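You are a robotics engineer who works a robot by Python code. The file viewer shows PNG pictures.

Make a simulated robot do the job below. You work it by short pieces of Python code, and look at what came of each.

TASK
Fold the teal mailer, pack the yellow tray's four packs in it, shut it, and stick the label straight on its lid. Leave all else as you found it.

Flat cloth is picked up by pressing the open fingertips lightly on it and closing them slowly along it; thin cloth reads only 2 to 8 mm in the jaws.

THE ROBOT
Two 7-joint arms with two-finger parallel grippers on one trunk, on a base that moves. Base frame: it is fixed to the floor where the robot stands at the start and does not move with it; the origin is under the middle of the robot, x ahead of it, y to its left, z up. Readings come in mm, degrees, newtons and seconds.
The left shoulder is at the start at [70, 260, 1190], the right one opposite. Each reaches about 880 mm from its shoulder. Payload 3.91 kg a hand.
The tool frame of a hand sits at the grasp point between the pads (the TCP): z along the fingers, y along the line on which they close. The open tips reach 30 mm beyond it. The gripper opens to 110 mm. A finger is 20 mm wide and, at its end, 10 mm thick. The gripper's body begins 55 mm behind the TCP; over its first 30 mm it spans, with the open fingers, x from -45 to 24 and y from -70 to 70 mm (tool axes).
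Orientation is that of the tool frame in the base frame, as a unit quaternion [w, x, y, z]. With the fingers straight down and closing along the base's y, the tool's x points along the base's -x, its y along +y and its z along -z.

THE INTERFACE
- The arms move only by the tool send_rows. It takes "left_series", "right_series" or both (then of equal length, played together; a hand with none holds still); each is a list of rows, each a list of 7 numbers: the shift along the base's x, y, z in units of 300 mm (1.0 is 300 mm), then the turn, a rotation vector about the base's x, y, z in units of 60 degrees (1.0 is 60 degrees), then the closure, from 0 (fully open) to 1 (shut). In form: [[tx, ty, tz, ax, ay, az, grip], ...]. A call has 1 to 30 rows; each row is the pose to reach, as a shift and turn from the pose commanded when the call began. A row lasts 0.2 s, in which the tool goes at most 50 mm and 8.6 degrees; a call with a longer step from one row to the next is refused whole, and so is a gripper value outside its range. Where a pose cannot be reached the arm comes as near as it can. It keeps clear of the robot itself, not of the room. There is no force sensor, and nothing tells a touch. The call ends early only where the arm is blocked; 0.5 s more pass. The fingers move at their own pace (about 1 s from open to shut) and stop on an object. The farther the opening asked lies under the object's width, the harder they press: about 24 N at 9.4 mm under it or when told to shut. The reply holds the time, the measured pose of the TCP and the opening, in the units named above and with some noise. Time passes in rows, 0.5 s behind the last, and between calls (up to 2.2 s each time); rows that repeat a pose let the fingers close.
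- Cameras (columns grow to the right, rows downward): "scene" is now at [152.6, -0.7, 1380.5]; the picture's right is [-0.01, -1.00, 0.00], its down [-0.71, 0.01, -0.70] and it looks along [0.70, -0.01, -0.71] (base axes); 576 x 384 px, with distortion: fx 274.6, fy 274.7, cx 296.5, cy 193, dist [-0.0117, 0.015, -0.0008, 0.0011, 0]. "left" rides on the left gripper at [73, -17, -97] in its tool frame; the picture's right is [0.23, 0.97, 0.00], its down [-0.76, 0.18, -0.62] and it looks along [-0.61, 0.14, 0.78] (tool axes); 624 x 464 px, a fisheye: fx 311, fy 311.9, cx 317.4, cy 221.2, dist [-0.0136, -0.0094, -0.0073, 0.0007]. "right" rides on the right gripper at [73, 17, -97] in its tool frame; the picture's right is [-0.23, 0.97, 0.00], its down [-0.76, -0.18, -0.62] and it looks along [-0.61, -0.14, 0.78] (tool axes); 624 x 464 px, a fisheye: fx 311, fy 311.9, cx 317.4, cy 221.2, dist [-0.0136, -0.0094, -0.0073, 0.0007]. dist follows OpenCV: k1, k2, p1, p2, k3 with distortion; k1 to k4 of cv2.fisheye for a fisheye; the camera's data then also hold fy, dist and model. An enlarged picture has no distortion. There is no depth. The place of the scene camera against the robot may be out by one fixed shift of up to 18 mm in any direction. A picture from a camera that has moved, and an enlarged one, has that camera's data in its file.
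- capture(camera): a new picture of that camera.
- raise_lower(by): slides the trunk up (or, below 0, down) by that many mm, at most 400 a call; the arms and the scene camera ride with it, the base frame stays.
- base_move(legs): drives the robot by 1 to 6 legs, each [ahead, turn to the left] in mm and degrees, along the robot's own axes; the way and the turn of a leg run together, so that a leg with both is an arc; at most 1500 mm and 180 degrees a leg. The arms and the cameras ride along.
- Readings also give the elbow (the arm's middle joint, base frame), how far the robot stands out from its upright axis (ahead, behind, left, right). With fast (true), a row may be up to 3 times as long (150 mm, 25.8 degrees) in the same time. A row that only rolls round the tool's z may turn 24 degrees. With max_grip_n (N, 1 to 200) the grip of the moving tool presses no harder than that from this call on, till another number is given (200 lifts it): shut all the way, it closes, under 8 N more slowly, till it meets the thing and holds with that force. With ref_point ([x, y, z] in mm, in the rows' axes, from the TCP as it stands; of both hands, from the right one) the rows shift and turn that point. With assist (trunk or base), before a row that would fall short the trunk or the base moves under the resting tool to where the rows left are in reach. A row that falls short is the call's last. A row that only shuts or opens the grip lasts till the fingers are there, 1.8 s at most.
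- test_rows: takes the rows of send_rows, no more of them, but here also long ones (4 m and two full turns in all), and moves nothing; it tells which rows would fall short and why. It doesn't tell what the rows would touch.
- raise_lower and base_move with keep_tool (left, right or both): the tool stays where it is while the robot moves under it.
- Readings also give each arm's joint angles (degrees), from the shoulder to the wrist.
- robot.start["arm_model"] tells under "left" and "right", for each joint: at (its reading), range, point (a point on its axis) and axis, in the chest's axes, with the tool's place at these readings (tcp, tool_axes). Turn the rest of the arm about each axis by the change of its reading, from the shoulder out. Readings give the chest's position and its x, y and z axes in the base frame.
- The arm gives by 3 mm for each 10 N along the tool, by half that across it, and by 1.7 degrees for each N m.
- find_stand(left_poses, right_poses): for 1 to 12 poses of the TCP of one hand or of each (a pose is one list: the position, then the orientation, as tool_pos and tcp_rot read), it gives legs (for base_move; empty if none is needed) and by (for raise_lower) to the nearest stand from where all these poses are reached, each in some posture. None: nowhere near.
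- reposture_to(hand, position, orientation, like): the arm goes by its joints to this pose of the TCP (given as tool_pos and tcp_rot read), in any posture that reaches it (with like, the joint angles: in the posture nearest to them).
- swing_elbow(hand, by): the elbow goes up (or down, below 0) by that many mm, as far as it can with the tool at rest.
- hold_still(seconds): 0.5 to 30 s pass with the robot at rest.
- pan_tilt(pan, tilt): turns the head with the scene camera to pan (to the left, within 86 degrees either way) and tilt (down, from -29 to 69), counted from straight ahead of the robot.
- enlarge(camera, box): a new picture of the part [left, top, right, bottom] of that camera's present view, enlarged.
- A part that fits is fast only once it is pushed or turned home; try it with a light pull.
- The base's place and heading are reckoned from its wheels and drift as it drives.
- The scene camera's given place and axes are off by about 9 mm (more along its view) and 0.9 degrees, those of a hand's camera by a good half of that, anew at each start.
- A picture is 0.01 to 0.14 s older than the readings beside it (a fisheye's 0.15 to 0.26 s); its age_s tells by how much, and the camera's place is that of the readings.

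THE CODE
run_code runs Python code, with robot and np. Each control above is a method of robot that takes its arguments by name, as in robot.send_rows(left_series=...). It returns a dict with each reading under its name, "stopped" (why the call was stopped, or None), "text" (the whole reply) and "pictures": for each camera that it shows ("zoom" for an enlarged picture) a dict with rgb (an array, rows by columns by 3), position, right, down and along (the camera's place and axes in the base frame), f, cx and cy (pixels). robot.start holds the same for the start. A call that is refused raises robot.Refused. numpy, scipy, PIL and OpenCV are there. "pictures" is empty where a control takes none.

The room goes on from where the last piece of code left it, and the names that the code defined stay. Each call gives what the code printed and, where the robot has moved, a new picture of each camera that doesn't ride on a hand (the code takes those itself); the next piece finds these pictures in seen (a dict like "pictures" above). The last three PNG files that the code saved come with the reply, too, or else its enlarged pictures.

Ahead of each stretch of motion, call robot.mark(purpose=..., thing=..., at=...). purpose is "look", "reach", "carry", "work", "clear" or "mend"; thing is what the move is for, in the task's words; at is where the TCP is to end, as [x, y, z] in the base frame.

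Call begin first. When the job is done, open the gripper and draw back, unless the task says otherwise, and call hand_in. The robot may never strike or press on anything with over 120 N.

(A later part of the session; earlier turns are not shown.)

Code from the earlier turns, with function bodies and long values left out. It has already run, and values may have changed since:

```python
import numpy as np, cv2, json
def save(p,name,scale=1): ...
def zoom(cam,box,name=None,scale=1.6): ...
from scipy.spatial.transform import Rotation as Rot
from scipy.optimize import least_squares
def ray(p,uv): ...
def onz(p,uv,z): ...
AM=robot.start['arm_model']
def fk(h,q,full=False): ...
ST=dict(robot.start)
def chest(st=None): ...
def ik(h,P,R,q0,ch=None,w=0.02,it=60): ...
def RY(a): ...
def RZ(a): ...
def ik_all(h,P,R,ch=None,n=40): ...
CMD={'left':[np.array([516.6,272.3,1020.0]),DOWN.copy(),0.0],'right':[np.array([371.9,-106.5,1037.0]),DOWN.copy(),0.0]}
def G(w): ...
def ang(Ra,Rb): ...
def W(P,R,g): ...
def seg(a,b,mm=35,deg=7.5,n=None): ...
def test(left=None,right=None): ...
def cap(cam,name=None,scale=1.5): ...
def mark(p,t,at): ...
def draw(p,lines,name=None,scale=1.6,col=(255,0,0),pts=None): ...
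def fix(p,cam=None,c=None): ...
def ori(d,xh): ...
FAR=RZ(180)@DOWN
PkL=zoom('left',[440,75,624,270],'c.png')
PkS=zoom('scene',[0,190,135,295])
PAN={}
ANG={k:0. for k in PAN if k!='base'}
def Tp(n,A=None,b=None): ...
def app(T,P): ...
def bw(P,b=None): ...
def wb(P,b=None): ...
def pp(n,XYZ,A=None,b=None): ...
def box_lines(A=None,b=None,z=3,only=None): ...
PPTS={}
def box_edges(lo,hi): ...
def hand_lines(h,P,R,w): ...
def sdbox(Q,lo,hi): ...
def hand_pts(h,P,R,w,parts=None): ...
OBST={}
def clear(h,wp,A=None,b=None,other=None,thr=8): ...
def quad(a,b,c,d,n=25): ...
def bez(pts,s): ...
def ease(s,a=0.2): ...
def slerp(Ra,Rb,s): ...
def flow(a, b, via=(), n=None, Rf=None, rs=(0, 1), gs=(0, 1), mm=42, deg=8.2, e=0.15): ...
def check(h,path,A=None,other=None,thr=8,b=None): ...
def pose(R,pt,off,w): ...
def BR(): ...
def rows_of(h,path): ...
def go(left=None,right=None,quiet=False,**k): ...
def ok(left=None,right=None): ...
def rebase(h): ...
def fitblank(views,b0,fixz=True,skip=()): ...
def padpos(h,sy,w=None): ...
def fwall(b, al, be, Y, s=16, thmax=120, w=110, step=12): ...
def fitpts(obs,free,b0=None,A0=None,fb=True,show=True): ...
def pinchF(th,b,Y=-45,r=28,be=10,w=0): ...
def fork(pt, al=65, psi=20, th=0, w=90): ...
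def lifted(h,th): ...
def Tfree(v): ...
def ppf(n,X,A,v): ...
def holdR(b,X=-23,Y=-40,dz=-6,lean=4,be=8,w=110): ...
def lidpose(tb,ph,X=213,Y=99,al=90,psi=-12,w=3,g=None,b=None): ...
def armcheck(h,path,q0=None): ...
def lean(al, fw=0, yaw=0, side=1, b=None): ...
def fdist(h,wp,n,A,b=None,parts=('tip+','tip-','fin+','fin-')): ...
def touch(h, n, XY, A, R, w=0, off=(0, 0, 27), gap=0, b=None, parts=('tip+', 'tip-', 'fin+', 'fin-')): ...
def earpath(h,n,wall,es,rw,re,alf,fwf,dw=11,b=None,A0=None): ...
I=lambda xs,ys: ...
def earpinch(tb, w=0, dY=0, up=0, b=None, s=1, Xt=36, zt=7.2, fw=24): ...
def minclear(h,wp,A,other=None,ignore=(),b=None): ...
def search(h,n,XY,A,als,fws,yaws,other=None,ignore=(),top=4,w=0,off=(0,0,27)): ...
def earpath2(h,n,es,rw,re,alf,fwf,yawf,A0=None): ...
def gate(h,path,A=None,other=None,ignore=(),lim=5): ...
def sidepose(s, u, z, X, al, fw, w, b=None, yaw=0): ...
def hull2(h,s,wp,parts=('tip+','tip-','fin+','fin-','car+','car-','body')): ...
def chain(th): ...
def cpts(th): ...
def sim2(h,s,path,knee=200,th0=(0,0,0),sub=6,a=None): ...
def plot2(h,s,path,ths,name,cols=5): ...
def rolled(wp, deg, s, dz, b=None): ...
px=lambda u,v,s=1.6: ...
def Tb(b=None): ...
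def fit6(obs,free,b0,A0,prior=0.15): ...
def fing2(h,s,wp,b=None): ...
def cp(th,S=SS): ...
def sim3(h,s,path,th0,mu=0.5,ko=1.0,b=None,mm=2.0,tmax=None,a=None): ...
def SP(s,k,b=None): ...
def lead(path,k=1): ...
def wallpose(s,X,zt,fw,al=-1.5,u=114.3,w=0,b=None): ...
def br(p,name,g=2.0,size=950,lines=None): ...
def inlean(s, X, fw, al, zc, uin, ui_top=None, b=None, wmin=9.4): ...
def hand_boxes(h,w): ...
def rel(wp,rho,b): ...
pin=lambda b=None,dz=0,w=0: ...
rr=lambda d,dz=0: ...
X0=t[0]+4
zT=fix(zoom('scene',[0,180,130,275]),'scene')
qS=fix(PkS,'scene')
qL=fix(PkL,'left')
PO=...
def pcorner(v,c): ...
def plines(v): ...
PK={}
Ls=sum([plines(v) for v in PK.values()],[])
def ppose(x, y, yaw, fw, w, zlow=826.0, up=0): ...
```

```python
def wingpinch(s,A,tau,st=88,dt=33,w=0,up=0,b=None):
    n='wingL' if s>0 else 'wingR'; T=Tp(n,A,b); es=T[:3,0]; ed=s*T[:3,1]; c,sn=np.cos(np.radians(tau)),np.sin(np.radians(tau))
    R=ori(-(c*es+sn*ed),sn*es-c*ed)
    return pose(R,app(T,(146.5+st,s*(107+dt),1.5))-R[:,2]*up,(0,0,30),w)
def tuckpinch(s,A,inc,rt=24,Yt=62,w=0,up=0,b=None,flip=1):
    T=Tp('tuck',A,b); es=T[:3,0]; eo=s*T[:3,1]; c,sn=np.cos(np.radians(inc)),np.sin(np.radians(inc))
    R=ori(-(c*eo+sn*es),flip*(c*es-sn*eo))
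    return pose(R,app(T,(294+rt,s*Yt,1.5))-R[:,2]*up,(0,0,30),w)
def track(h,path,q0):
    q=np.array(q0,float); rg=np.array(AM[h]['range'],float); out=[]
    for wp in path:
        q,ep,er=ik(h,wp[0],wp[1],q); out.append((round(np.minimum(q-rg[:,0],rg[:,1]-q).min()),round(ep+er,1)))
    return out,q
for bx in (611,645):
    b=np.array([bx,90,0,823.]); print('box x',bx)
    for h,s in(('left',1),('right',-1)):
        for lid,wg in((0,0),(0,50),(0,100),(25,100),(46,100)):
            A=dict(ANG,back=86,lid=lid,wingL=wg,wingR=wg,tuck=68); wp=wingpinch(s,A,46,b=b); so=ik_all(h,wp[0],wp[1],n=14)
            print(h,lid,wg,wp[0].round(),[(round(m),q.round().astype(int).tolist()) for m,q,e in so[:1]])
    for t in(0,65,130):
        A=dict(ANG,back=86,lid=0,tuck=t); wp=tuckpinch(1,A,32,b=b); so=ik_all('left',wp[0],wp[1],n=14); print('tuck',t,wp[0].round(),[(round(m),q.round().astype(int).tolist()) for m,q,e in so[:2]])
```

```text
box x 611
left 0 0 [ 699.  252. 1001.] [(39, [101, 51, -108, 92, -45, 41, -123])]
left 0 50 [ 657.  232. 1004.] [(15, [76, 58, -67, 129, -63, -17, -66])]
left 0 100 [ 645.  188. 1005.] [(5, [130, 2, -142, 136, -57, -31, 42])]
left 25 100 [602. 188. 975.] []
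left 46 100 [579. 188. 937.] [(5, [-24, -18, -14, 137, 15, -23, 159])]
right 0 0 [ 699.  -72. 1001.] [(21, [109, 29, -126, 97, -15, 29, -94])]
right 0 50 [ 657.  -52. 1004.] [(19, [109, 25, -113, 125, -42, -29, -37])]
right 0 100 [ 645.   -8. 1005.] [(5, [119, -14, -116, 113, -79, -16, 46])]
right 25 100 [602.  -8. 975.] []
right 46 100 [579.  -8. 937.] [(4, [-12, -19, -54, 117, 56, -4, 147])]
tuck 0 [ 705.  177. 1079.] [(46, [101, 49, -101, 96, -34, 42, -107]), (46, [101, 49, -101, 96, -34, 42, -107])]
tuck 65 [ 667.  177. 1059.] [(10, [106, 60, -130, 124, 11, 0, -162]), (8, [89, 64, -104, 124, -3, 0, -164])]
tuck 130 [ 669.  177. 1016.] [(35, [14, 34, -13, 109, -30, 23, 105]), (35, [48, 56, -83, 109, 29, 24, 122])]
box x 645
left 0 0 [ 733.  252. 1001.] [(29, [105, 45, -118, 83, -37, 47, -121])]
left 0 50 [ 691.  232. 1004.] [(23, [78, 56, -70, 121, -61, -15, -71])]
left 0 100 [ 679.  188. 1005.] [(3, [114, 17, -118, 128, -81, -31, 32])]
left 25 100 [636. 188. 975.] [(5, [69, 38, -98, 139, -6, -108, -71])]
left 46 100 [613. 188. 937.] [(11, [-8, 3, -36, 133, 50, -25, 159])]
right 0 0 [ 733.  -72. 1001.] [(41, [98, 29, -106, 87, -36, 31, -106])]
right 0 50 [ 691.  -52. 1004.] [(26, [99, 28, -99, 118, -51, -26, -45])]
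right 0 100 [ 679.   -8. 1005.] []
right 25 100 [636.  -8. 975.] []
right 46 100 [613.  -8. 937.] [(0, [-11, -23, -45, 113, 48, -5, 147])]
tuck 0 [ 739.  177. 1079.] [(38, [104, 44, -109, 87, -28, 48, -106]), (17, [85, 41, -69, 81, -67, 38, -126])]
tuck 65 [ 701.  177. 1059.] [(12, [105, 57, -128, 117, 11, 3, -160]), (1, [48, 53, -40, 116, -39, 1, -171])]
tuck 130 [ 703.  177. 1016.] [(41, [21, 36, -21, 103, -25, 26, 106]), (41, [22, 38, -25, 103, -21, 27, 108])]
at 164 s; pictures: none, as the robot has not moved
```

```python
def ikm(h,P,R,q0,ch,it=40,gain=4.0):
    # IK with a null-space push away from the joint limits
    c,C=ch; Pl=C.T@(np.array(P,float)-c); Rl=C.T@R; rg=np.array(AM[h]['range'],float); q=np.array(q0,float)
    for k in range(it):
        p,r,pts,axs=fk(h,q,True); e=np.r_[Pl-p,200*Rot.from_matrix(Rl@r.T).as_rotvec()]; J=np.r_[np.cross(axs,p-pts).T,200*axs.T]
        Ji=J.T@np.linalg.inv(J@J.T+50*np.eye(6)); g=np.exp(-(q-rg[:,0])/12)-np.exp(-(rg[:,1]-q)/12)
        dn=(np.eye(7)-Ji@J)@g*gain*(k<it-8); dq=np.degrees(Ji@e)+np.clip(dn,-1,1); m=np.abs(dq).max()
        if m>8: dq*=8/m
        q=np.clip(q+dq,rg[:,0],rg[:,1])
    return q,np.linalg.norm(e)
def trackm(h,path,q0,ch,first=60):
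    rg=np.array(AM[h]['range'],float); q=np.array(q0,float); ms=[]; qs=[]
    for i,wp in enumerate(path):
        q,e=ikm(h,wp[0],wp[1],q,ch,it=first if i==0 else 20); ms.append(np.minimum(q-rg[:,0],rg[:,1]-q).min()-(e if e>1 else 0)); qs.append(q)
    return np.array(ms),qs
b=np.array([611,90,0,823.]); c0,C0=chest()
def wingseq(s,tau,lmax):
    return [wingpinch(s,dict(ANG,back=86,lid=l,wingL=w_,wingR=w_),tau,b=b) for l,w_ in((0,0),(0,25),(0,50),(3,75),(8,100),(20,100),(33,100),(lmax,100))]
for dx in(-60,-120,-180):
    for dz in(-120,0,120,230):
        ch=(c0+[dx,0,dz],C0); o=[]
        for h,s in(('left',1),('right',-1)):
            ms,qs=trackm(h,wingseq(s,46,46),[100,40,-110,95,-35,35,-110],ch); o.append((int(ms.min()),int(ms.argmin()),qs[-1].round().astype(int).tolist()))
        print(dx,dz,o)
```

```text
-60 -120 [(-259, 7, [112, -23, -147, 144, -84, -21, 153]), (-241, 7, [121, -23, -143, 124, -84, -17, 121])]
-60 0 [(-300, 7, [92, -23, -147, 128, -84, -16, 145]), (-289, 7, [93, -23, -147, 102, -84, -19, 122])]
-60 120 [(-324, 7, [74, -23, -147, 99, -84, -27, 133]), (-267, 7, [59, -23, -147, 58, -84, -54, 106])]
-60 230 [(-6, 6, [60, 7, -145, 86, -36, -114, 13]), (6, 7, [55, -12, -140, 69, -22, -108, -11])]
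-120 -120 [(-197, 7, [117, -23, -147, 135, -84, -40, 131]), (-182, 7, [118, -23, -147, 112, -84, -30, 103])]
-120 0 [(-254, 7, [97, -23, -147, 118, -84, -36, 131]), (-211, 7, [91, -23, -147, 89, -84, -38, 104])]
-120 120 [(1, 7, [69, 16, -127, 99, -57, -114, 13]), (-136, 7, [61, -23, -141, 53, -84, -80, 81])]
-120 230 [(-1377, 7, [170, 25, 33, 2, -84, 6, -172]), (1, 7, [57, -13, -145, 60, -9, -97, -20])]
-180 -120 [(-172, 7, [117, -23, -147, 123, -84, -52, 107]), (-103, 7, [114, -23, -147, 98, -84, -41, 80])]
-180 0 [(-230, 7, [97, -23, -147, 107, -84, -51, 113]), (-110, 7, [89, -23, -147, 78, -84, -55, 79])]
-180 120 [(-5, 0, [80, 8, -146, 92, -31, -99, 5]), (0, 0, [69, -10, -126, 70, -51, -96, 4])]
-180 230 [(-95, 7, [61, 4, -147, 63, 55, -88, -58]), (-27, 0, [56, -15, -147, 47, 0, -84, -28])]
at 164 s; pictures: none, as the robot has not moved
```

```python
OBST['packs']=np.concatenate([np.array([pcorner(v,(a,c,1)) for a in np.linspace(-1,1,7) for c in np.linspace(-1,1,7)]) for v in PK.values()])
tc=np.array([[649,429,834],[868,464,834],[837,734,834],[615,698,834],[649,429,834.]]); OBST['tray']=np.concatenate([np.linspace(tc[i],tc[i+1],50) for i in range(4)])
B=np.array([611.0,90.0,0.0,823]); ANG.update(back=86,lid=0,tuck=3)
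u0=116.0
r1=[inlean(-1,X0+5,33,-14,75,u0-4.5)[0],wallpose(-1,26,21,29,al=-8,u=u0+3),wallpose(-1,25,23,27,al=-3,u=u0+0.8),wallpose(-1,24,23.5,26,al=0,u=u0)]
r2=[W(r1[-1][0],r1[-1][1],G(28))]; r2.append(W(r2[0][0]-r2[0][1][:,2]*35,r2[0][1],G(30))); r2.append(W(r2[0][0]-r2[0][1][:,2]*72,r2[0][1],G(32)))
Rstand=wingpinch(-1,ANG,58,st=104,dt=-12,w=40,up=105)
r3=flow(r2[-1],Rstand,[r2[-1][0]+np.array([-15,-70,50.]),Rstand[0]+np.array([-70,-25,5.])],mm=40)
check('right',r2[1:]+r3,ANG,thr=22); armcheck('right',r1+r2+r3); print(len(r3),Rstand[0].round())
L0=CMD['left']; l1=W(L0[0]-L0[1][:,2]*42,L0[1],G(32))
v=PK['blue']; preB=ppose(v[0],v[1],v[2],20,76,up=75)
l2=flow(l1,preB,[l1[0]+np.array([-12,60,45.]),preB[0]+np.array([-70,-90,30.])],mm=44)
check('left',[l1]+l2,ANG,thr=22); armcheck('left',[l1]+l2); print(len(l2))
pl=[L0]*3+[l1]+l2; pr=r1+r2+r3
good=ok(pl,pr)
```

```text
right near: {'tip-/topR': (8.0, 0), 'tip-/inR': (8.0, 0), 'fin-/topR': (8.8, 0), 'fin-/inR': (8.8, 0), 'tip-/beR': (12.5, 0), 'tip+/outR': (12.5, 0), 'tip+/topR': (12.5, 0), 'tip-/feR': (12.9, 0), 'fin+/outR': (13.1, 0), 'fin+/topR': (13.1, 0), 'tip+/beR': (14.5, 0), 'tip-/outR': (14.5, 0), 'tip+/feR': (14.9, 0), 'fin-/outR': (15.0, 0), 'fin-/feR': (18.8, 0), 'tip+/inR': (19.0, 0), 'fin+/inR': (19.4, 0), 'fin+/feR': (20.3, 0)}
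right arm lowest (963, 0, array([ 525.,   18., 1021.])) {} q end [ 100.   43. -102.   97.  -29.   36. -102.]
12 [ 704. -119. 1067.]
left near: {'tip+/topL': (9.6, 1), 'tip+/inL': (9.6, 1), 'tip+/outL': (10.4, 2), 'tip-/outL': (10.8, 0), 'tip-/topL': (10.8, 0), 'tip-/inL': (17.3, 0), 'tip-/feL': (17.4, 0), 'tip+/feL': (19.5, 1)}
left arm lowest (1039, 0, array([ 516.,  203., 1097.])) {} q end [ 106.   51. -130.   62.  -48.   22.  -87.]
13
every row is in reach
at 164 s; pictures: scene
```

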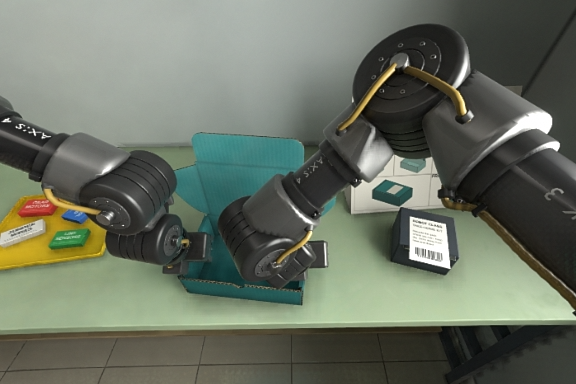

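```python
import inspect
print([np.round(p[0]).tolist()+[round(110*(1-p[2]))] for p in pl])
print([np.round(p[0]).tolist()+[round(110*(1-p[2]))] for p in pr])
print(ok(pl,pr))
mark('reach','blue pack',pl[-1][0])
r=go(pl,pr)
pL=cap('left'); save(pL,'L') if False else None
print(type(pL))
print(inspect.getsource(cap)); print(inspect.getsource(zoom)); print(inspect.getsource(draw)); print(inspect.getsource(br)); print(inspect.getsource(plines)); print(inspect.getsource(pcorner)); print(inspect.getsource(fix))
```

```text
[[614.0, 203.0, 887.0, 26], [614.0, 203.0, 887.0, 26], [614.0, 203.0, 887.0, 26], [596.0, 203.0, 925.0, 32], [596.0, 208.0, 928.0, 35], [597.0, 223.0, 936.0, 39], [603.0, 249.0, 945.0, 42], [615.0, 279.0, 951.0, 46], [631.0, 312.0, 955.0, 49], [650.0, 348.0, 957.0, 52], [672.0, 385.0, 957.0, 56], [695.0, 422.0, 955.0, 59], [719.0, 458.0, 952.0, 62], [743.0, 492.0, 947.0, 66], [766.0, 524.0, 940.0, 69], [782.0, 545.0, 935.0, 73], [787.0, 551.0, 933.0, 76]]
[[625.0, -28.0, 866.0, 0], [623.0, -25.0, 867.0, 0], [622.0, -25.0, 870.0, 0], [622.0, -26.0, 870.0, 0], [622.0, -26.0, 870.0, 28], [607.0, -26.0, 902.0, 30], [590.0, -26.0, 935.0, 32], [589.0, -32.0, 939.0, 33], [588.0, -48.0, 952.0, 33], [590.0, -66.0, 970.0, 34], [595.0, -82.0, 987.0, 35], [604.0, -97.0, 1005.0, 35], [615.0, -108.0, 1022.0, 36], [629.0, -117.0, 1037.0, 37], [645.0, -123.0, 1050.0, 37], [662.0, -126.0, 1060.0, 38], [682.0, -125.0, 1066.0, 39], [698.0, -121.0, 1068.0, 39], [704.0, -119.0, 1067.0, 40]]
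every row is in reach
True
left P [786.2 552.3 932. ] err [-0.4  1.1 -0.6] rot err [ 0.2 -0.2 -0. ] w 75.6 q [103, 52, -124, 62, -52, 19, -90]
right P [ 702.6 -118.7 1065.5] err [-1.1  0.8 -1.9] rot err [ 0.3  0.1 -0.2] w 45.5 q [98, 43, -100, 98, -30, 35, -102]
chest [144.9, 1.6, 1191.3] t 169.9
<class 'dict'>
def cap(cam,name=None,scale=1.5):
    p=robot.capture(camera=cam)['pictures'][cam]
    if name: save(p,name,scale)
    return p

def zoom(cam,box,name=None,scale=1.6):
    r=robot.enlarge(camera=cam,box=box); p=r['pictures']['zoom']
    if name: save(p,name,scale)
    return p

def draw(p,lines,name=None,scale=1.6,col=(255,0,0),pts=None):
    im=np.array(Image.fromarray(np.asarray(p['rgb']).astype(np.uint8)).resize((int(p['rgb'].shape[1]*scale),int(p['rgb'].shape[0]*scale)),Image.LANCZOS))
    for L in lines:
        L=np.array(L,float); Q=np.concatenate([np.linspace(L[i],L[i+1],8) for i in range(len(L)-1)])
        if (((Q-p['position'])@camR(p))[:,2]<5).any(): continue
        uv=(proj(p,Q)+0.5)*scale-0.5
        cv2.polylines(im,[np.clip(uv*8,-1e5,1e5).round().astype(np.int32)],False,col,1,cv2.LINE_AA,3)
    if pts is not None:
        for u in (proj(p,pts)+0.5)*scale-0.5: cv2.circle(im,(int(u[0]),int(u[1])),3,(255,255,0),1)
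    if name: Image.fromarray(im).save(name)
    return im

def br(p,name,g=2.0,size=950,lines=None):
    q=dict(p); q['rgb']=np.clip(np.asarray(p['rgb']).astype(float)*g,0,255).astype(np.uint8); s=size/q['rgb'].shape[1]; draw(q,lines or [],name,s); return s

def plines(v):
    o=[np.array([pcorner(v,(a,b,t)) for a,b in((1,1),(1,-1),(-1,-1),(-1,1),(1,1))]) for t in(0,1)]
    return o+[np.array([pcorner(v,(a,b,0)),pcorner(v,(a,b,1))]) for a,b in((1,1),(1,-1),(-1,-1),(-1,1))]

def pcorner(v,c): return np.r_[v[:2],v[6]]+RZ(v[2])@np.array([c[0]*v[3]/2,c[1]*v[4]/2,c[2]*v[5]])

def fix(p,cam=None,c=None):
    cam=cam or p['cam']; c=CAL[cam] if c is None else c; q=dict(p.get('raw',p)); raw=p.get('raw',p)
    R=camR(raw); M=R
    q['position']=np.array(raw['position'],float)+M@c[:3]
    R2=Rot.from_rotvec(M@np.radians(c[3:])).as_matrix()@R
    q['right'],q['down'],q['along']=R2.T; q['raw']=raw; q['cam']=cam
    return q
at 170 s; pictures: scene
```

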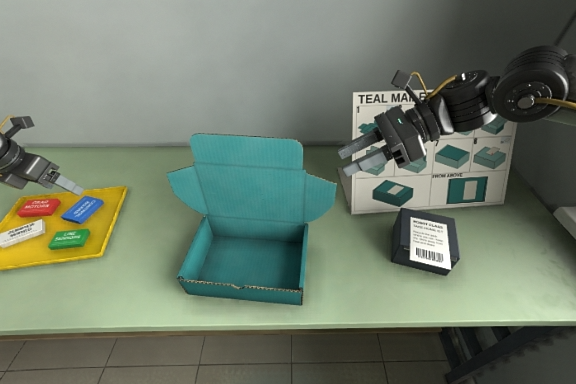

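```python
zb=fix(zoom('scene',[155,120,345,320]),'scene')
draw(zb,box_lines(ANG,B),'a.png',1.6)
save(zb,'b.png',1.6)
pL=fix(cap('left'),'left')
draw(pL,sum([plines(PK[k]) for k in PK],[]),'c.png',1.6)
print(ANG,B, zb['rgb'].shape)
print(PAN)
```

```text
{'front': 86, 'back': 86, 'lid': 0, 'tuck': 3, 'feL': 90, 'beL': 90, 'outL': 90, 'topL': 90, 'inL': 90, 'wingL': np.float64(-1.1176973503474223), 'feR': 90, 'beR': 90, 'outR': 90, 'topR': 90, 'inR': 90, 'wingR': 0.0} [611.  90.   0. 823.] (384, 576, 3)
{'base': (None, None, None, [(-75.5, -117), (75.5, -117), (75.5, 117), (-75.5, 117)]), 'front': ('base', (-75.5, 0), (0, 1), [(-75.5, -115), (-146.3, -115), (-146.3, 115), (-75.5, 115)]), 'back': ('base', (75.5, 0), (0, -1), [(75.5, -115), (146.5, -115), (146.5, 115), (75.5, 115)]), 'lid': ('back', (146.5, 0), (0, -1), [(146.5, -107), (294, -107), (294, 107), (146.5, 107)]), 'tuck': ('lid', (294, 0), (0, -1), [(294, -102.3), (338, -102.3), (353, -96), (359, -82), (359, 82), (353, 96), (338, 102.3), (294, 102.3)]), 'feL': ('front', (0, 115), (1, 0), [(-78.5, 115), (-144.3, 115), (-141.3, 161), (-128.5, 186), (-82, 186), (-78.5, 182)]), 'beL': ('back', (0, 115), (1, 0), [(78.5, 115), (144.3, 115), (141.3, 161), (128.5, 186), (82, 186), (78.5, 182)]), 'outL': ('base', (0, 117), (1, 0), [(-77, 117), (-77, 189), (77, 189), (77, 117)]), 'topL': ('outL', (0, 189), (1, 0), [(-73, 189), (-73, 195.5), (73, 195.5), (73, 189)]), 'inL': ('topL', (0, 195.5), (1, 0), [(-73, 195.5), (-70, 265), (70, 265), (73, 195.5)]), 'wingL': ('lid', (0, 107), (1, 0), [(149, 107), (150, 116), (157, 130), (168, 142), (187, 156), (210, 168.7), (266, 168.7), (287, 107)]), 'feR': ('front', (0, -115), (-1, 0), [(-78.5, -115), (-144.3, -115), (-141.3, -161), (-128.5, -186), (-82, -186), (-78.5, -182)]), 'beR':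 ('back', (0, -115), (-1, 0), [(78.5, -115), (144.3, -115), (141.3, -161), (128.5, -186), (82, -186), (78.5, -182)]), 'outR': ('base', (0, -117), (-1, 0), [(-77, -117), (-77, -189), (77, -189), (77, -117)]), 'topR': ('outR', (0, -189), (-1, 0), [(-73, -189), (-73, -195.5), (73, -195.5), (73, -189)]), 'inR': ('topR', (0, -195.5), (-1, 0), [(-73, -195.5), (-70, -265), (70, -265), (73, -195.5)]), 'wingR': ('lid', (0, -107), (-1, 0), [(149, -107), (150, -116), (157, -130), (168, -142), (187, -156), (210, -168.7), (266, -168.7), (287, -107)])}
at 170 s; pictures: a.png, b.png, c.png
```

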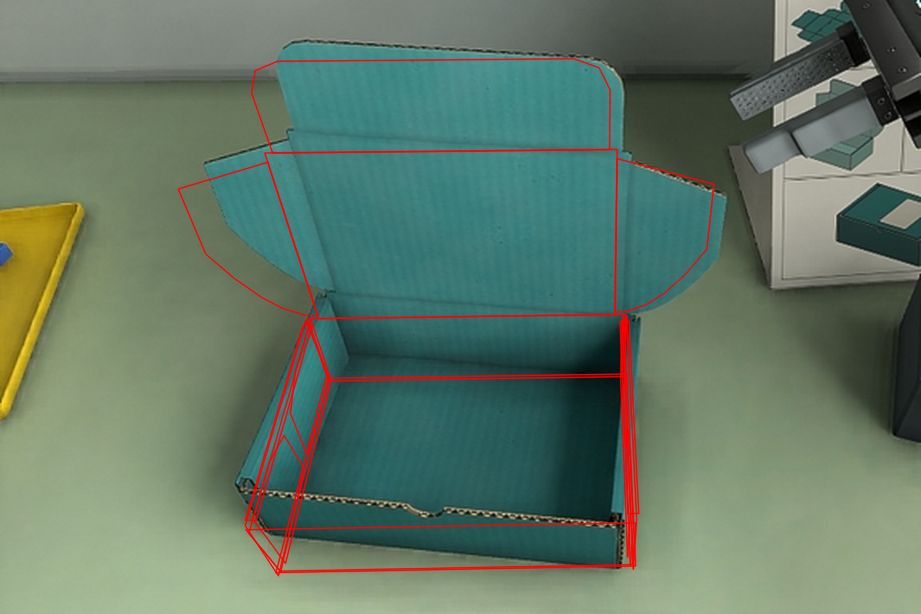

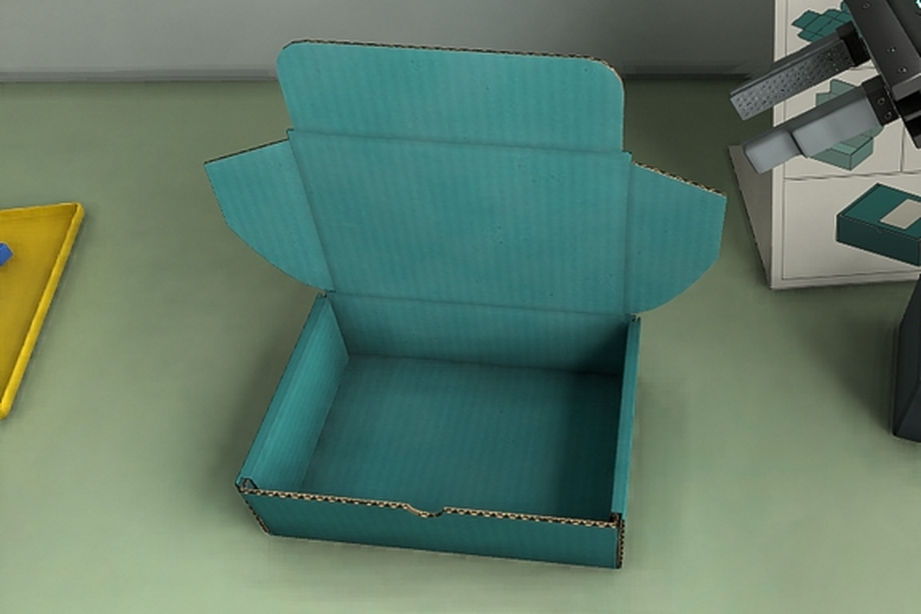

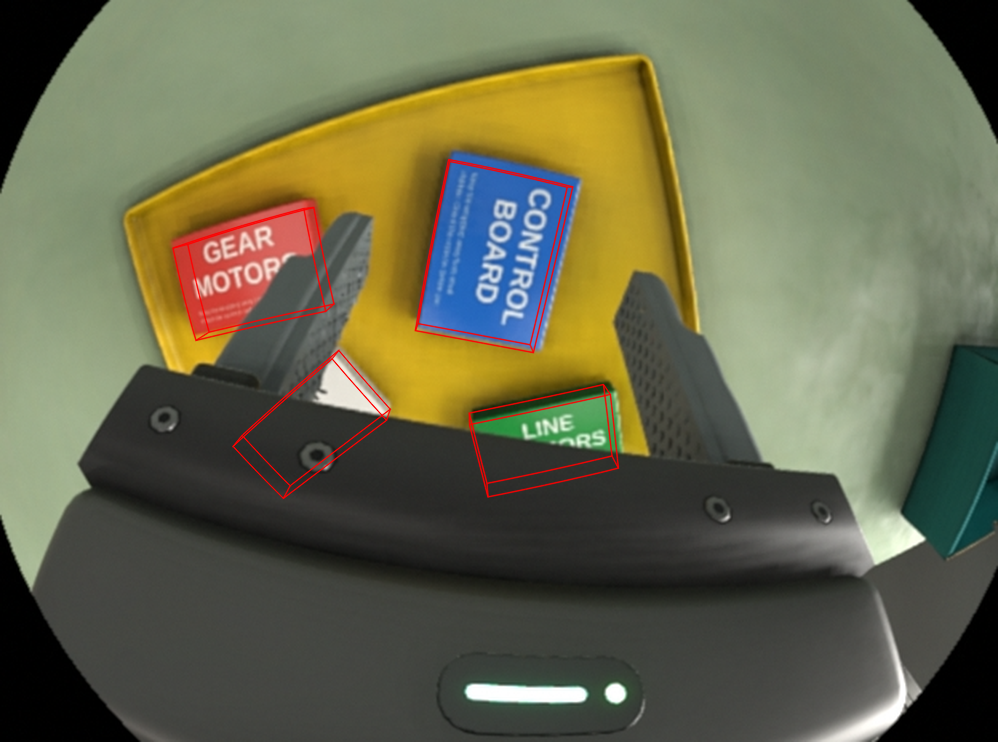

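```python
obs=[(zb,'lid',(294,107,3),px(289,130)),(zb,'lid',(294,-107,3),px(630,152)),(zb,'wingL',(266,168.7,3),px(205,163)),(zb,'wingR',(266,-168.7,3),px(726,196)),
     (zb,'lid',(146.5,107,3),px(331,291)),(zb,'lid',(146.5,-107,3),px(630,313)),
     (zb,'front',(-146.3,115,1.5),px(243,490)),(zb,'front',(-146.3,-115,1.5),px(617,524)),
     (zb,'front',(-75.5,115,0),px(271,534)),(zb,'front',(-75.5,-115,0),px(617,567))]
b_,A_=fitpts(obs,['front','back','lid'])
z2=fix(zoom('scene',[270,205,330,310]),'scene'); br(z2,'a.png',1.8,900)
draw(zb,box_lines(A_,b_),'b.png',1.6)
pR=fix(cap('right'),'right'); draw(pR,box_lines(A_,b_),'c.png',1.6)
```

```text
b [625.   91.   -6.4 823. ] {'front': 85.4, 'back': 86.8, 'lid': 1.1} res [1.5 0.7 2.5 1.  4.2 4.3 0.8 0.2 3.1 0.5]
at 170 s; pictures: a.png, b.png, c.png
```

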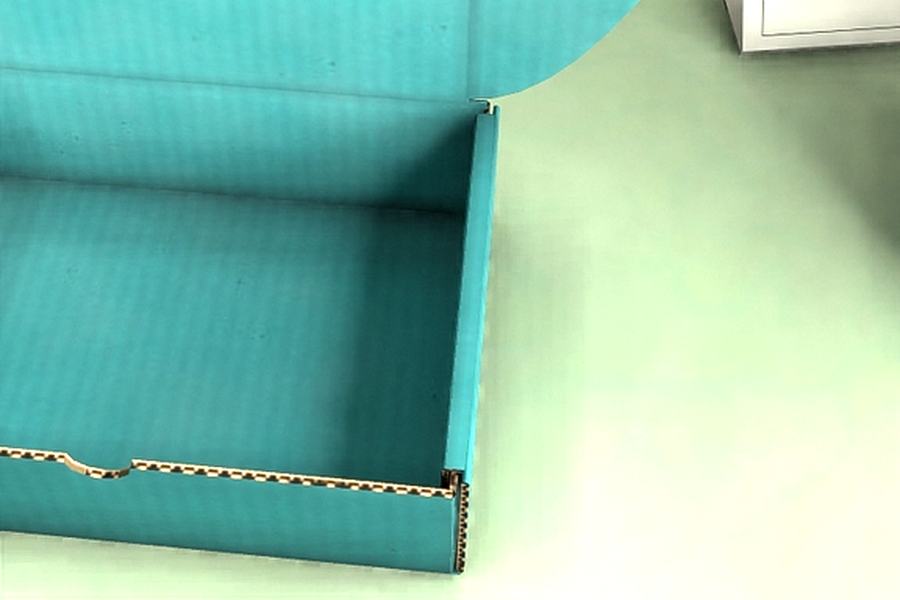

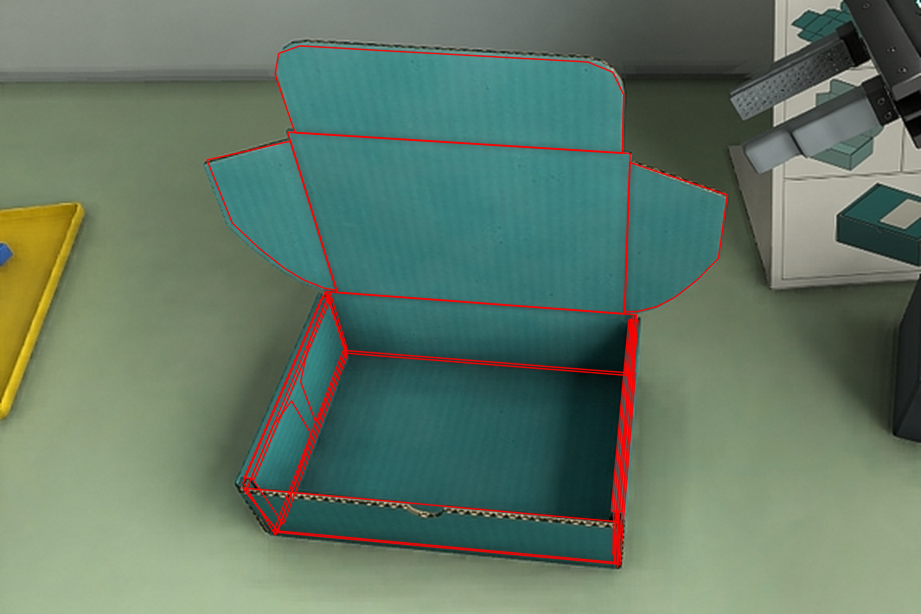

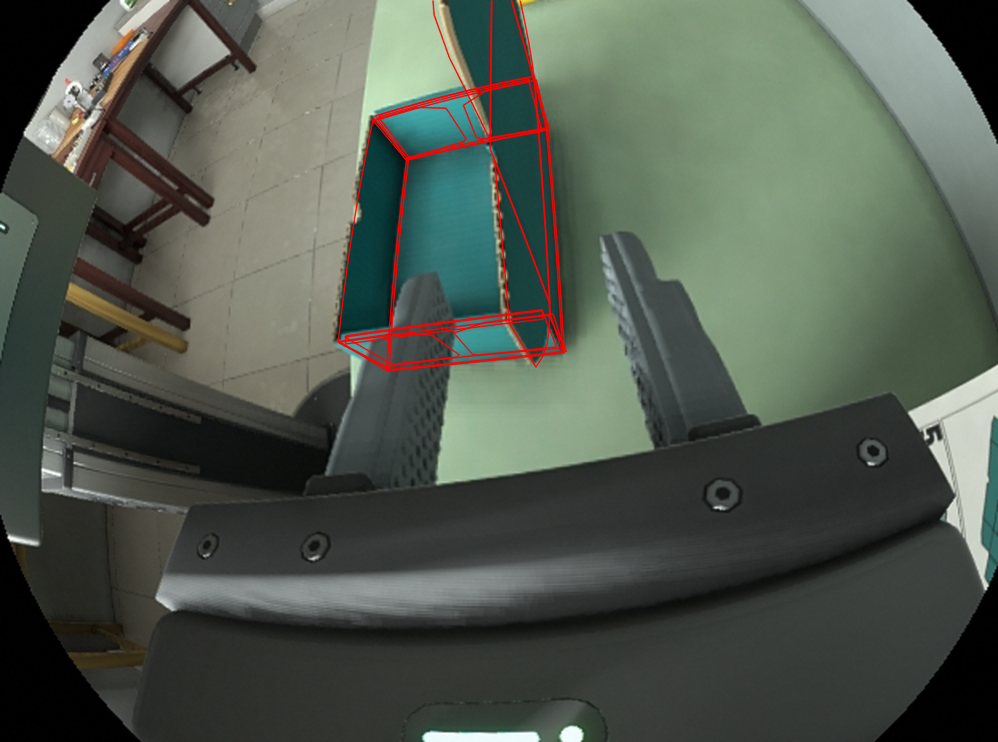

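```python
B[:]=b_; ANG.update(front=85.4,back=86.8,lid=1.1,tuck=1)
print({k:np.round(v,1).tolist() for k,v in PK.items()}); print(list(OBST))
def place(X,Y,fw,w,up=0,dyaw=0,zlow=826.5):
    c=bw([X,Y,0]); return ppose(c[0],c[1],B[2]+dyaw,fw,w,zlow,up)
for nm,X,Y,fw in(('blue',28,-42,20),('blue',28,-42,24),('red',20,42,25),('white',-36,-44,12),('green',-34,50,12)):
    w=PK[nm][4]+10
    print(nm,fw); check('left',[place(X,Y,fw,w,u) for u in range(0,101,10)],other=CMD['right'],thr=14)
```

```text
{'green': [698.5, 530.4, 6.3, 43.0, 69.4, 13.0, 823.0], 'blue': [793.2, 549.2, -17.0, 76.6, 54.6, 12.3, 823.0], 'red': [799.4, 663.8, 4.1, 46.9, 72.9, 14.8, 823.0], 'white': [718.1, 650.7, 31.8, 39.3, 79.1, 12.9, 823.0]}
['card', 'stand', 'tray', 'packs']
blue 20
left near: {'cam/lid': (-4.0, 0), 'cam/tuck': (-1.8, 8), 'tip+/base': (3.5, 0), 'tip-/base': (3.5, 0), 'tip+/table': (6.5, 0), 'tip-/table': (6.5, 0), 'body/topR': (8.3, 0), 'body/inR': (8.3, 0), 'body/outR': (13.0, 0)}
blue 24
left near: {'tip+/base': (3.5, 0), 'tip-/base': (3.5, 0), 'cam/lid': (4.6, 0), 'body/topR': (5.9, 0), 'body/inR': (5.9, 0), 'tip+/table': (6.5, 0), 'tip-/table': (6.5, 0), 'cam/tuck': (7.0, 7), 'body/outR': (11.5, 0), 'body/feR': (13.3, 0)}
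red 25
left near: {'tip+/base': (3.6, 0), 'tip-/base': (3.6, 0), 'body/topL': (5.4, 0), 'body/inL': (5.4, 0), 'tip+/table': (6.5, 0), 'tip-/table': (6.5, 0), 'car-/topL': (8.9, 0), 'car-/inL': (8.9, 0), 'body/feL': (10.7, 0), 'body/outL': (11.3, 0), 'fin-/topL': (11.5, 0), 'fin-/inL': (11.5, 0)}
white 12
left near: {'tip+/base': (3.9, 0), 'tip-/base': (3.9, 0), 'fin+/topR': (6.4, 0), 'fin+/inR': (6.4, 0), 'tip+/table': (6.5, 0), 'tip-/table': (6.5, 0), 'car+/topR': (8.5, 0), 'car+/inR': (8.5, 0), 'tip+/inR': (10.4, 0), 'tip+/topR': (10.4, 4), 'fin+/feR': (10.9, 0), 'body/topR': (12.3, 0), 'body/inR': (12.3, 0), 'car+/outR': (12.8, 0), 'fin+/outR': (12.9, 0), 'car+/feR': (13.6, 0)}
green 12
left near: {'tip+/base': (3.5, 0), 'tip-/base': (3.5, 0), 'fin-/topL': (5.3, 0), 'fin-/inL': (5.3, 0), 'tip+/table': (6.5, 0), 'tip-/table': (6.5, 0), 'car-/topL': (8.0, 0), 'car-/inL': (8.0, 0), 'tip-/inL': (9.3, 0), 'tip-/topL': (9.3, 4), 'fin-/feL': (9.8, 0), 'body/topL': (11.7, 0), 'body/inL': (11.7, 0), 'fin-/outL': (11.8, 0), 'car-/outL': (12.0, 0), 'body/outL': (12.4, 0), 'car-/feL': (12.9, 0), 'tip-/feL': (13.8, 0)}
at 170 s; pictures: none, as the robot has not moved
```

```python
def grasp(nm,fw,w,up=0,dx=0,dy=0):
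    v=PK[nm]; c=np.r_[v[:2],0]+RZ(v[2])@np.array([dx,dy,0]); return ppose(c[0],c[1],v[2],fw,w,826.0,up)
g0=grasp('blue',20,72,0,-11,-1); g1=W(g0[0],g0[1],G(46))
dn=flow(CMD['left'],g0,via=[g0[0]+[0,0,40]],mm=30)
pre=place(17,-41,20,46,88); 
up=flow(g1,pre,via=[g1[0]+[0,0,130],g1[0]+[-90,-60,150],pre[0]+[-30,200,60],pre[0]+[0,0,40]],rs=(0.15,0.85))
print(len(dn),len(up)); print([np.round(p[0]).tolist() for p in up])
OB0=OBST.pop('packs')
check('left',dn+up,other=CMD['right'],thr=25)
print(ok(dn+[g1]+up))
```

```text
3 24
[[776.0, 553.0, 862.0], [775.0, 553.0, 875.0], [773.0, 551.0, 894.0], [767.0, 545.0, 916.0], [757.0, 535.0, 936.0], [746.0, 520.0, 952.0], [733.0, 501.0, 965.0], [719.0, 477.0, 975.0], [705.0, 449.0, 983.0], [691.0, 417.0, 988.0], [678.0, 382.0, 992.0], [666.0, 345.0, 994.0], [655.0, 306.0, 995.0], [646.0, 266.0, 994.0], [639.0, 226.0, 992.0], [633.0, 188.0, 988.0], [630.0, 152.0, 984.0], [628.0, 120.0, 979.0], [628.0, 92.0, 973.0], [629.0, 70.0, 965.0], [630.0, 56.0, 958.0], [630.0, 51.0, 951.0], [630.0, 49.0, 947.0], [630.0, 49.0, 946.0]]
left near: {'tip+/table': (6.0, 2), 'tip-/table': (6.0, 2), 'cam/tuck': (8.9, 26), 'cam/lid': (16.6, 26)}
every row is in reach
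True
at 170 s; pictures: scene
```

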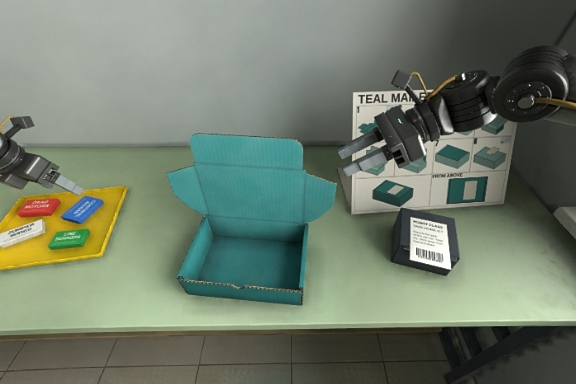

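```python
def wread(h): return float(ST[h+'_opening']) if h+'_opening' in ST else None
print([k for k in ST if 'left' in k])
pc=place(17,-41,20,46,0.5)
def carry(g1,pc,dxb=-30):
    top=W(pc[0]+[-4,0,60],pc[1],pc[2])
    a=flow(g1,pc,via=[g1[0]+[0,0,100],g1[0]+[-70,-50,130],pc[0]+[dxb,220,120],pc[0]+[-14,0,150],pc[0]+[-6,0,90],pc[0]+[0,0,30]],rs=(0.12,0.7),mm=45)
    return a
up=carry(g1,pc)
print(len(up),[np.round(p[0]).tolist() for p in up])
check('left',up,other=CMD['right'],thr=16)
def packclear(path,g,nm):
    # distance of the carried pack's corners/edges to the box panels and tray
    v=PK[nm]; Q=np.concatenate([np.linspace(L[i],L[i+1],6) for L in plines(v) for i in range(len(L)-1)]); Ql=(Q-g[0])@g[1]
    S=np.concatenate([pp(n,PPTS[n]) for n in PAN if n!='base']); out=[]
    for wp in path:
        Qw=Ql@wp[1].T+wp[0]; out.append(round(float(np.linalg.norm(Qw[:,None]-S[None],axis=2).min())))
    print('pack-box',out,'end corners',np.round(wb((np.array(plines(v)[0][:4])-g[0])@g[1]@path[-1][1].T+path[-1][0])).tolist())
packclear(up,g1,'blue')
```

```text
['left_tool_pos', 'left_tcp_rot', 'left_width', 'left_joint angles', 'left_elbow', 'trunk travel left (down, up)', "left joints allow a turn about the tool's z of"]
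28 [[776.0, 553.0, 861.0], [775.0, 553.0, 871.0], [773.0, 551.0, 886.0], [767.0, 545.0, 905.0], [757.0, 532.0, 923.0], [744.0, 512.0, 938.0], [729.0, 486.0, 950.0], [713.0, 455.0, 960.0], [698.0, 419.0, 967.0], [683.0, 379.0, 972.0], [669.0, 338.0, 975.0], [657.0, 296.0, 977.0], [647.0, 255.0, 977.0], [639.0, 215.0, 975.0], [633.0, 179.0, 972.0], [629.0, 147.0, 967.0], [626.0, 120.0, 960.0], [625.0, 98.0, 951.0], [625.0, 80.0, 941.0], [626.0, 67.0, 930.0], [627.0, 59.0, 917.0], [628.0, 53.0, 904.0], [629.0, 50.0, 891.0], [630.0, 49.0, 879.0], [630.0, 49.0, 869.0], [630.0, 49.0, 863.0], [630.0, 49.0, 860.0], [630.0, 49.0, 859.0]]
left near: {'tip+/base': (4.5, 27), 'tip-/base': (4.5, 27), 'cam/lid': (6.0, 26), 'tip+/table': (7.0, 27), 'tip-/table': (7.0, 27), 'body/topR': (9.3, 27), 'body/inR': (9.3, 27), 'body/outR': (14.1, 27), 'body/feR': (14.7, 27), 'cam/tuck': (15.5, 19)}
pack-box [303, 298, 291, 278, 260, 235, 206, 171, 133, 92, 52, 22, 23, 24, 26, 26, 26, 24, 22, 20, 18, 15, 13, 11, 10, 10, 10, 10] end corners [[66.0, -13.0, 4.0], [66.0, -67.0, 4.0], [-10.0, -67.0, 4.0], [-10.0, -13.0, 4.0]]
at 170 s; pictures: none, as the robot has not moved
```

```python
pc=place(15,-41,20,46,0.3); up=carry(g1,pc)
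dn=flow(CMD['left'],g0,via=[g0[0]+[0,0,40]],mm=28)
mark('reach','blue pack',g0[0])
go(dn+[g1],None)
w=ST['left_width']; print('w',w)
assert 49<w<58
mark('carry','blue pack',pc[0])
go(up,None)
pL=fix(cap('left'),'left'); draw(pL,box_lines(only=['base']),'a.png',1.4)
zoom('scene',[150,130,350,320],'b.png',1.5)
```

```text
left P [777.2 555.3 856.5] err [ 1.4  1.9 -1.1] rot err [ 0.1 -0.  -0. ] w 54.8 q [94, 53, -122, 61, -44, 17, -90]
right P [ 703.1 -119.2 1065.4] err [-0.6  0.3 -2. ] rot err [ 0.3  0.  -0.4] w 39.8 q [98, 43, -100, 98, -30, 35, -102]
chest [144.8, 1.5, 1191.3] t 171.8
w 54.8
left P [630.4  50.5 857.8] err [ 2.   1.1 -0.6] rot err [ 0.1  0.3 -0.2] w 54.8 q [96, 4, -117, 110, -66, -22, 8]
right P [ 702.9 -119.  1065.8] err [-0.8  0.5 -1.6] rot err [ 0.3  0.  -0.4] w 39.8 q [100, 43, -103, 98, -28, 35, -102]
chest [144.8, 1.3, 1191.0] t 177.7
at 178 s; pictures: scene, a.png, b.png
```

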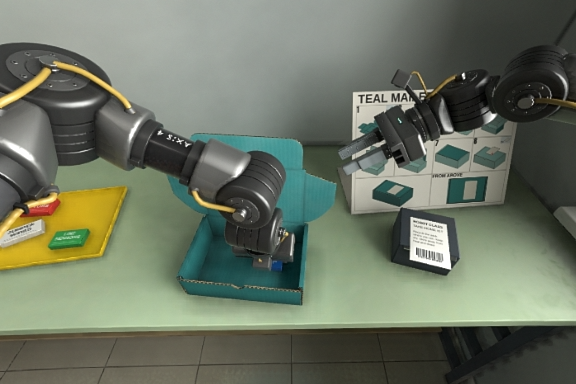

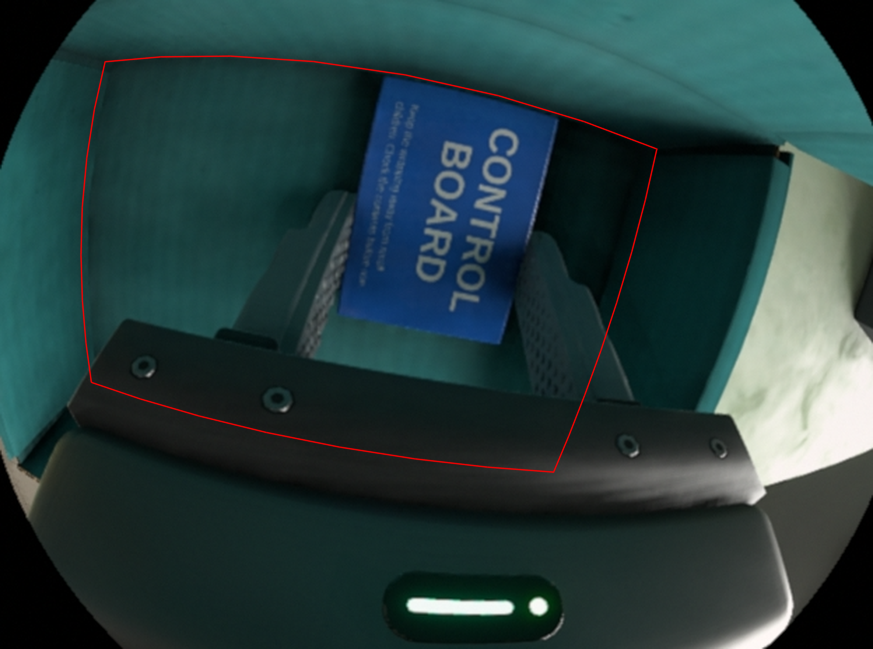

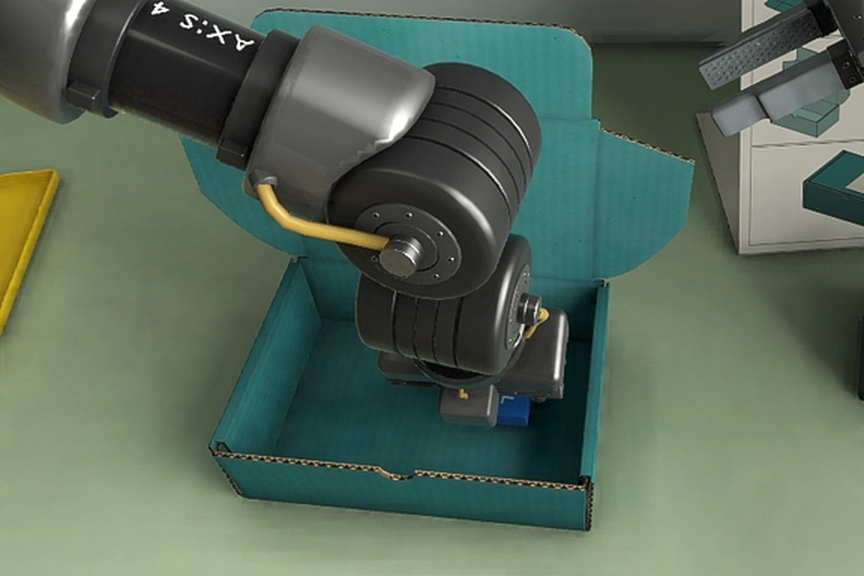

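```python
def packpts(names): return np.concatenate([np.linspace(L[i],L[i+1],8) for n in names for L in plines(PK[n]) for i in range(len(L)-1)])
def retreat(pre,wopen,dxb=-30):
    a=W(CMD['left'][0],CMD['left'][1],G(wopen)); c=a[0]
    return [a]+flow(a,pre,via=[c+[-3,0,40],c+[-12,0,110],c+[-16,0,140],c+[dxb,200,115],pre[0]+[-70,-60,45],pre[0]+[0,0,18]],rs=(0.3,0.95),gs=(0.35,0.7),mm=46)
pre=grasp('red',25,88,60,-2); g0=grasp('red',25,86,0,-2)
p=retreat(pre,68); print(len(p),[np.round(q[0]).tolist() for q in p])
OBST['packs']=packpts(['green','white'])
check('left',p+seg(pre,g0),other=CMD['right'],thr=14)
print(ok(p+seg(pre,g0)))
```

```text
35 [[628.0, 49.0, 858.0], [628.0, 49.0, 859.0], [628.0, 49.0, 862.0], [628.0, 49.0, 867.0], [627.0, 49.0, 875.0], [626.0, 50.0, 885.0], [625.0, 51.0, 897.0], [623.0, 53.0, 909.0], [622.0, 56.0, 920.0], [621.0, 62.0, 930.0], [620.0, 70.0, 939.0], [620.0, 82.0, 947.0], [621.0, 97.0, 954.0], [622.0, 116.0, 960.0], [624.0, 140.0, 964.0], [628.0, 167.0, 967.0], [632.0, 198.0, 969.0], [638.0, 233.0, 970.0], [646.0, 271.0, 970.0], [655.0, 312.0, 969.0], [666.0, 354.0, 967.0], [678.0, 397.0, 964.0], [690.0, 440.0, 961.0], [704.0, 482.0, 957.0], [718.0, 521.0, 953.0], [732.0, 557.0, 948.0], [746.0, 588.0, 944.0], [759.0, 615.0, 939.0], [770.0, 635.0, 934.0], [779.0, 650.0, 929.0], [784.0, 658.0, 925.0], [787.0, 662.0, 921.0], [788.0, 663.0, 919.0], [788.0, 663.0, 918.0], [788.0, 663.0, 917.0]]
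left near: {'tip+/base': (3.8, 0), 'tip-/base': (3.8, 0), 'tip+/table': (6.0, 36), 'tip-/table': (6.0, 36), 'cam/lid': (8.1, 1), 'body/topR': (9.2, 0), 'body/inR': (9.2, 0), 'tip-/tray': (9.5, 36), 'body/outR': (14.0, 0)}
every row is in reach
True
at 178 s; pictures: scene
```

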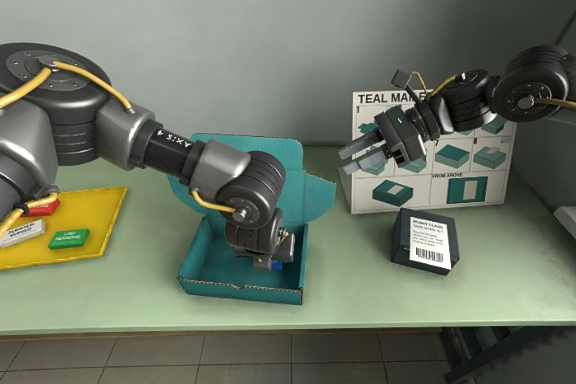

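```python
def sm(u): u=float(np.clip(u,0,1)); return u*u*(3-2*u)*0.5+u*0.5
def aflow(a,b,via=(),rs=(0,1),gs=(0,1),vmax=45,acc=9,deg=8.2,Rf=None):
    C=np.array([bez([a[0],*via,b[0]],t) for t in np.linspace(0,1,600)]); S=np.r_[0,np.cumsum(np.linalg.norm(np.diff(C,axis=0),axis=1))]; L=S[-1]
    s=np.linspace(0,L,800); v=np.minimum(vmax,np.sqrt(2*acc*np.minimum(s,L-s)+25)); T=np.r_[0,np.cumsum(np.diff(s)/((v[1:]+v[:-1])/2))]
    for n in range(int(np.ceil(T[-1])),200):
        p=[]
        for t in np.linspace(0,T[-1],n+1)[1:]:
            si=np.interp(t,T,s); f=si/L; u=sm((f-rs[0])/(rs[1]-rs[0])); g=float(np.clip((f-gs[0])/(gs[1]-gs[0]),0,1))
            p.append([np.array([np.interp(si,S,C[:,k]) for k in range(3)]),Rf(u) if Rf else slerp(a[1],b[1],u),a[2]+(b[2]-a[2])*g])
        q=[a]+p
        if all(np.linalg.norm(x[0]-y[0])<=49 and ang(x[1],y[1])<=deg for x,y in zip(q[:-1],q[1:])): return p
def retreat(pre,wopen,dxb=-30):
    a=W(CMD['left'][0],CMD['left'][1],G(wopen)); c=a[0]
    return [a]+aflow(a,pre,via=[c+[-3,0,40],c+[-12,0,110],c+[-16,0,140],c+[dxb,200,115],pre[0]+[-70,-60,45],pre[0]+[0,0,18]],rs=(0.25,0.95),gs=(0.3,0.7))
def carry(g1,pc,dxb=-30):
    return aflow(g1,pc,via=[g1[0]+[0,0,100],g1[0]+[-70,-50,130],pc[0]+[dxb,220,120],pc[0]+[-14,0,150],pc[0]+[-6,0,90],pc[0]+[0,0,30]],rs=(0.08,0.75),acc=7)
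p=retreat(pre,68); print(len(p))
assert gate('left',p,other=CMD['right'],ignore=('base',)) and len(p)<=30
mark('reach','red pack',pre[0])
go(p,None)
pL=fix(cap('left'),'left'); draw(pL,sum([plines(PK[k]) for k in ('red','white','green')],[]),'a.png',1.6)
zoom('scene',[150,130,350,320],'b.png',1.3)
```

```text
21
left P [790.6 664.2 916.7] err [ 2.2  1.2 -0.7] rot err [ 0.1 -0.3 -0.1] w 87.9 q [98, 53, -124, 45, -46, 21, -82]
right P [ 702.7 -118.7 1066. ] err [-1.   0.8 -1.4] rot err [ 0.3  0.1 -0.2] w 39.8 q [100, 43, -102, 98, -28, 35, -101]
chest [144.4, 2.7, 1187.4] t 182.6
at 183 s; pictures: scene, a.png, b.png
```

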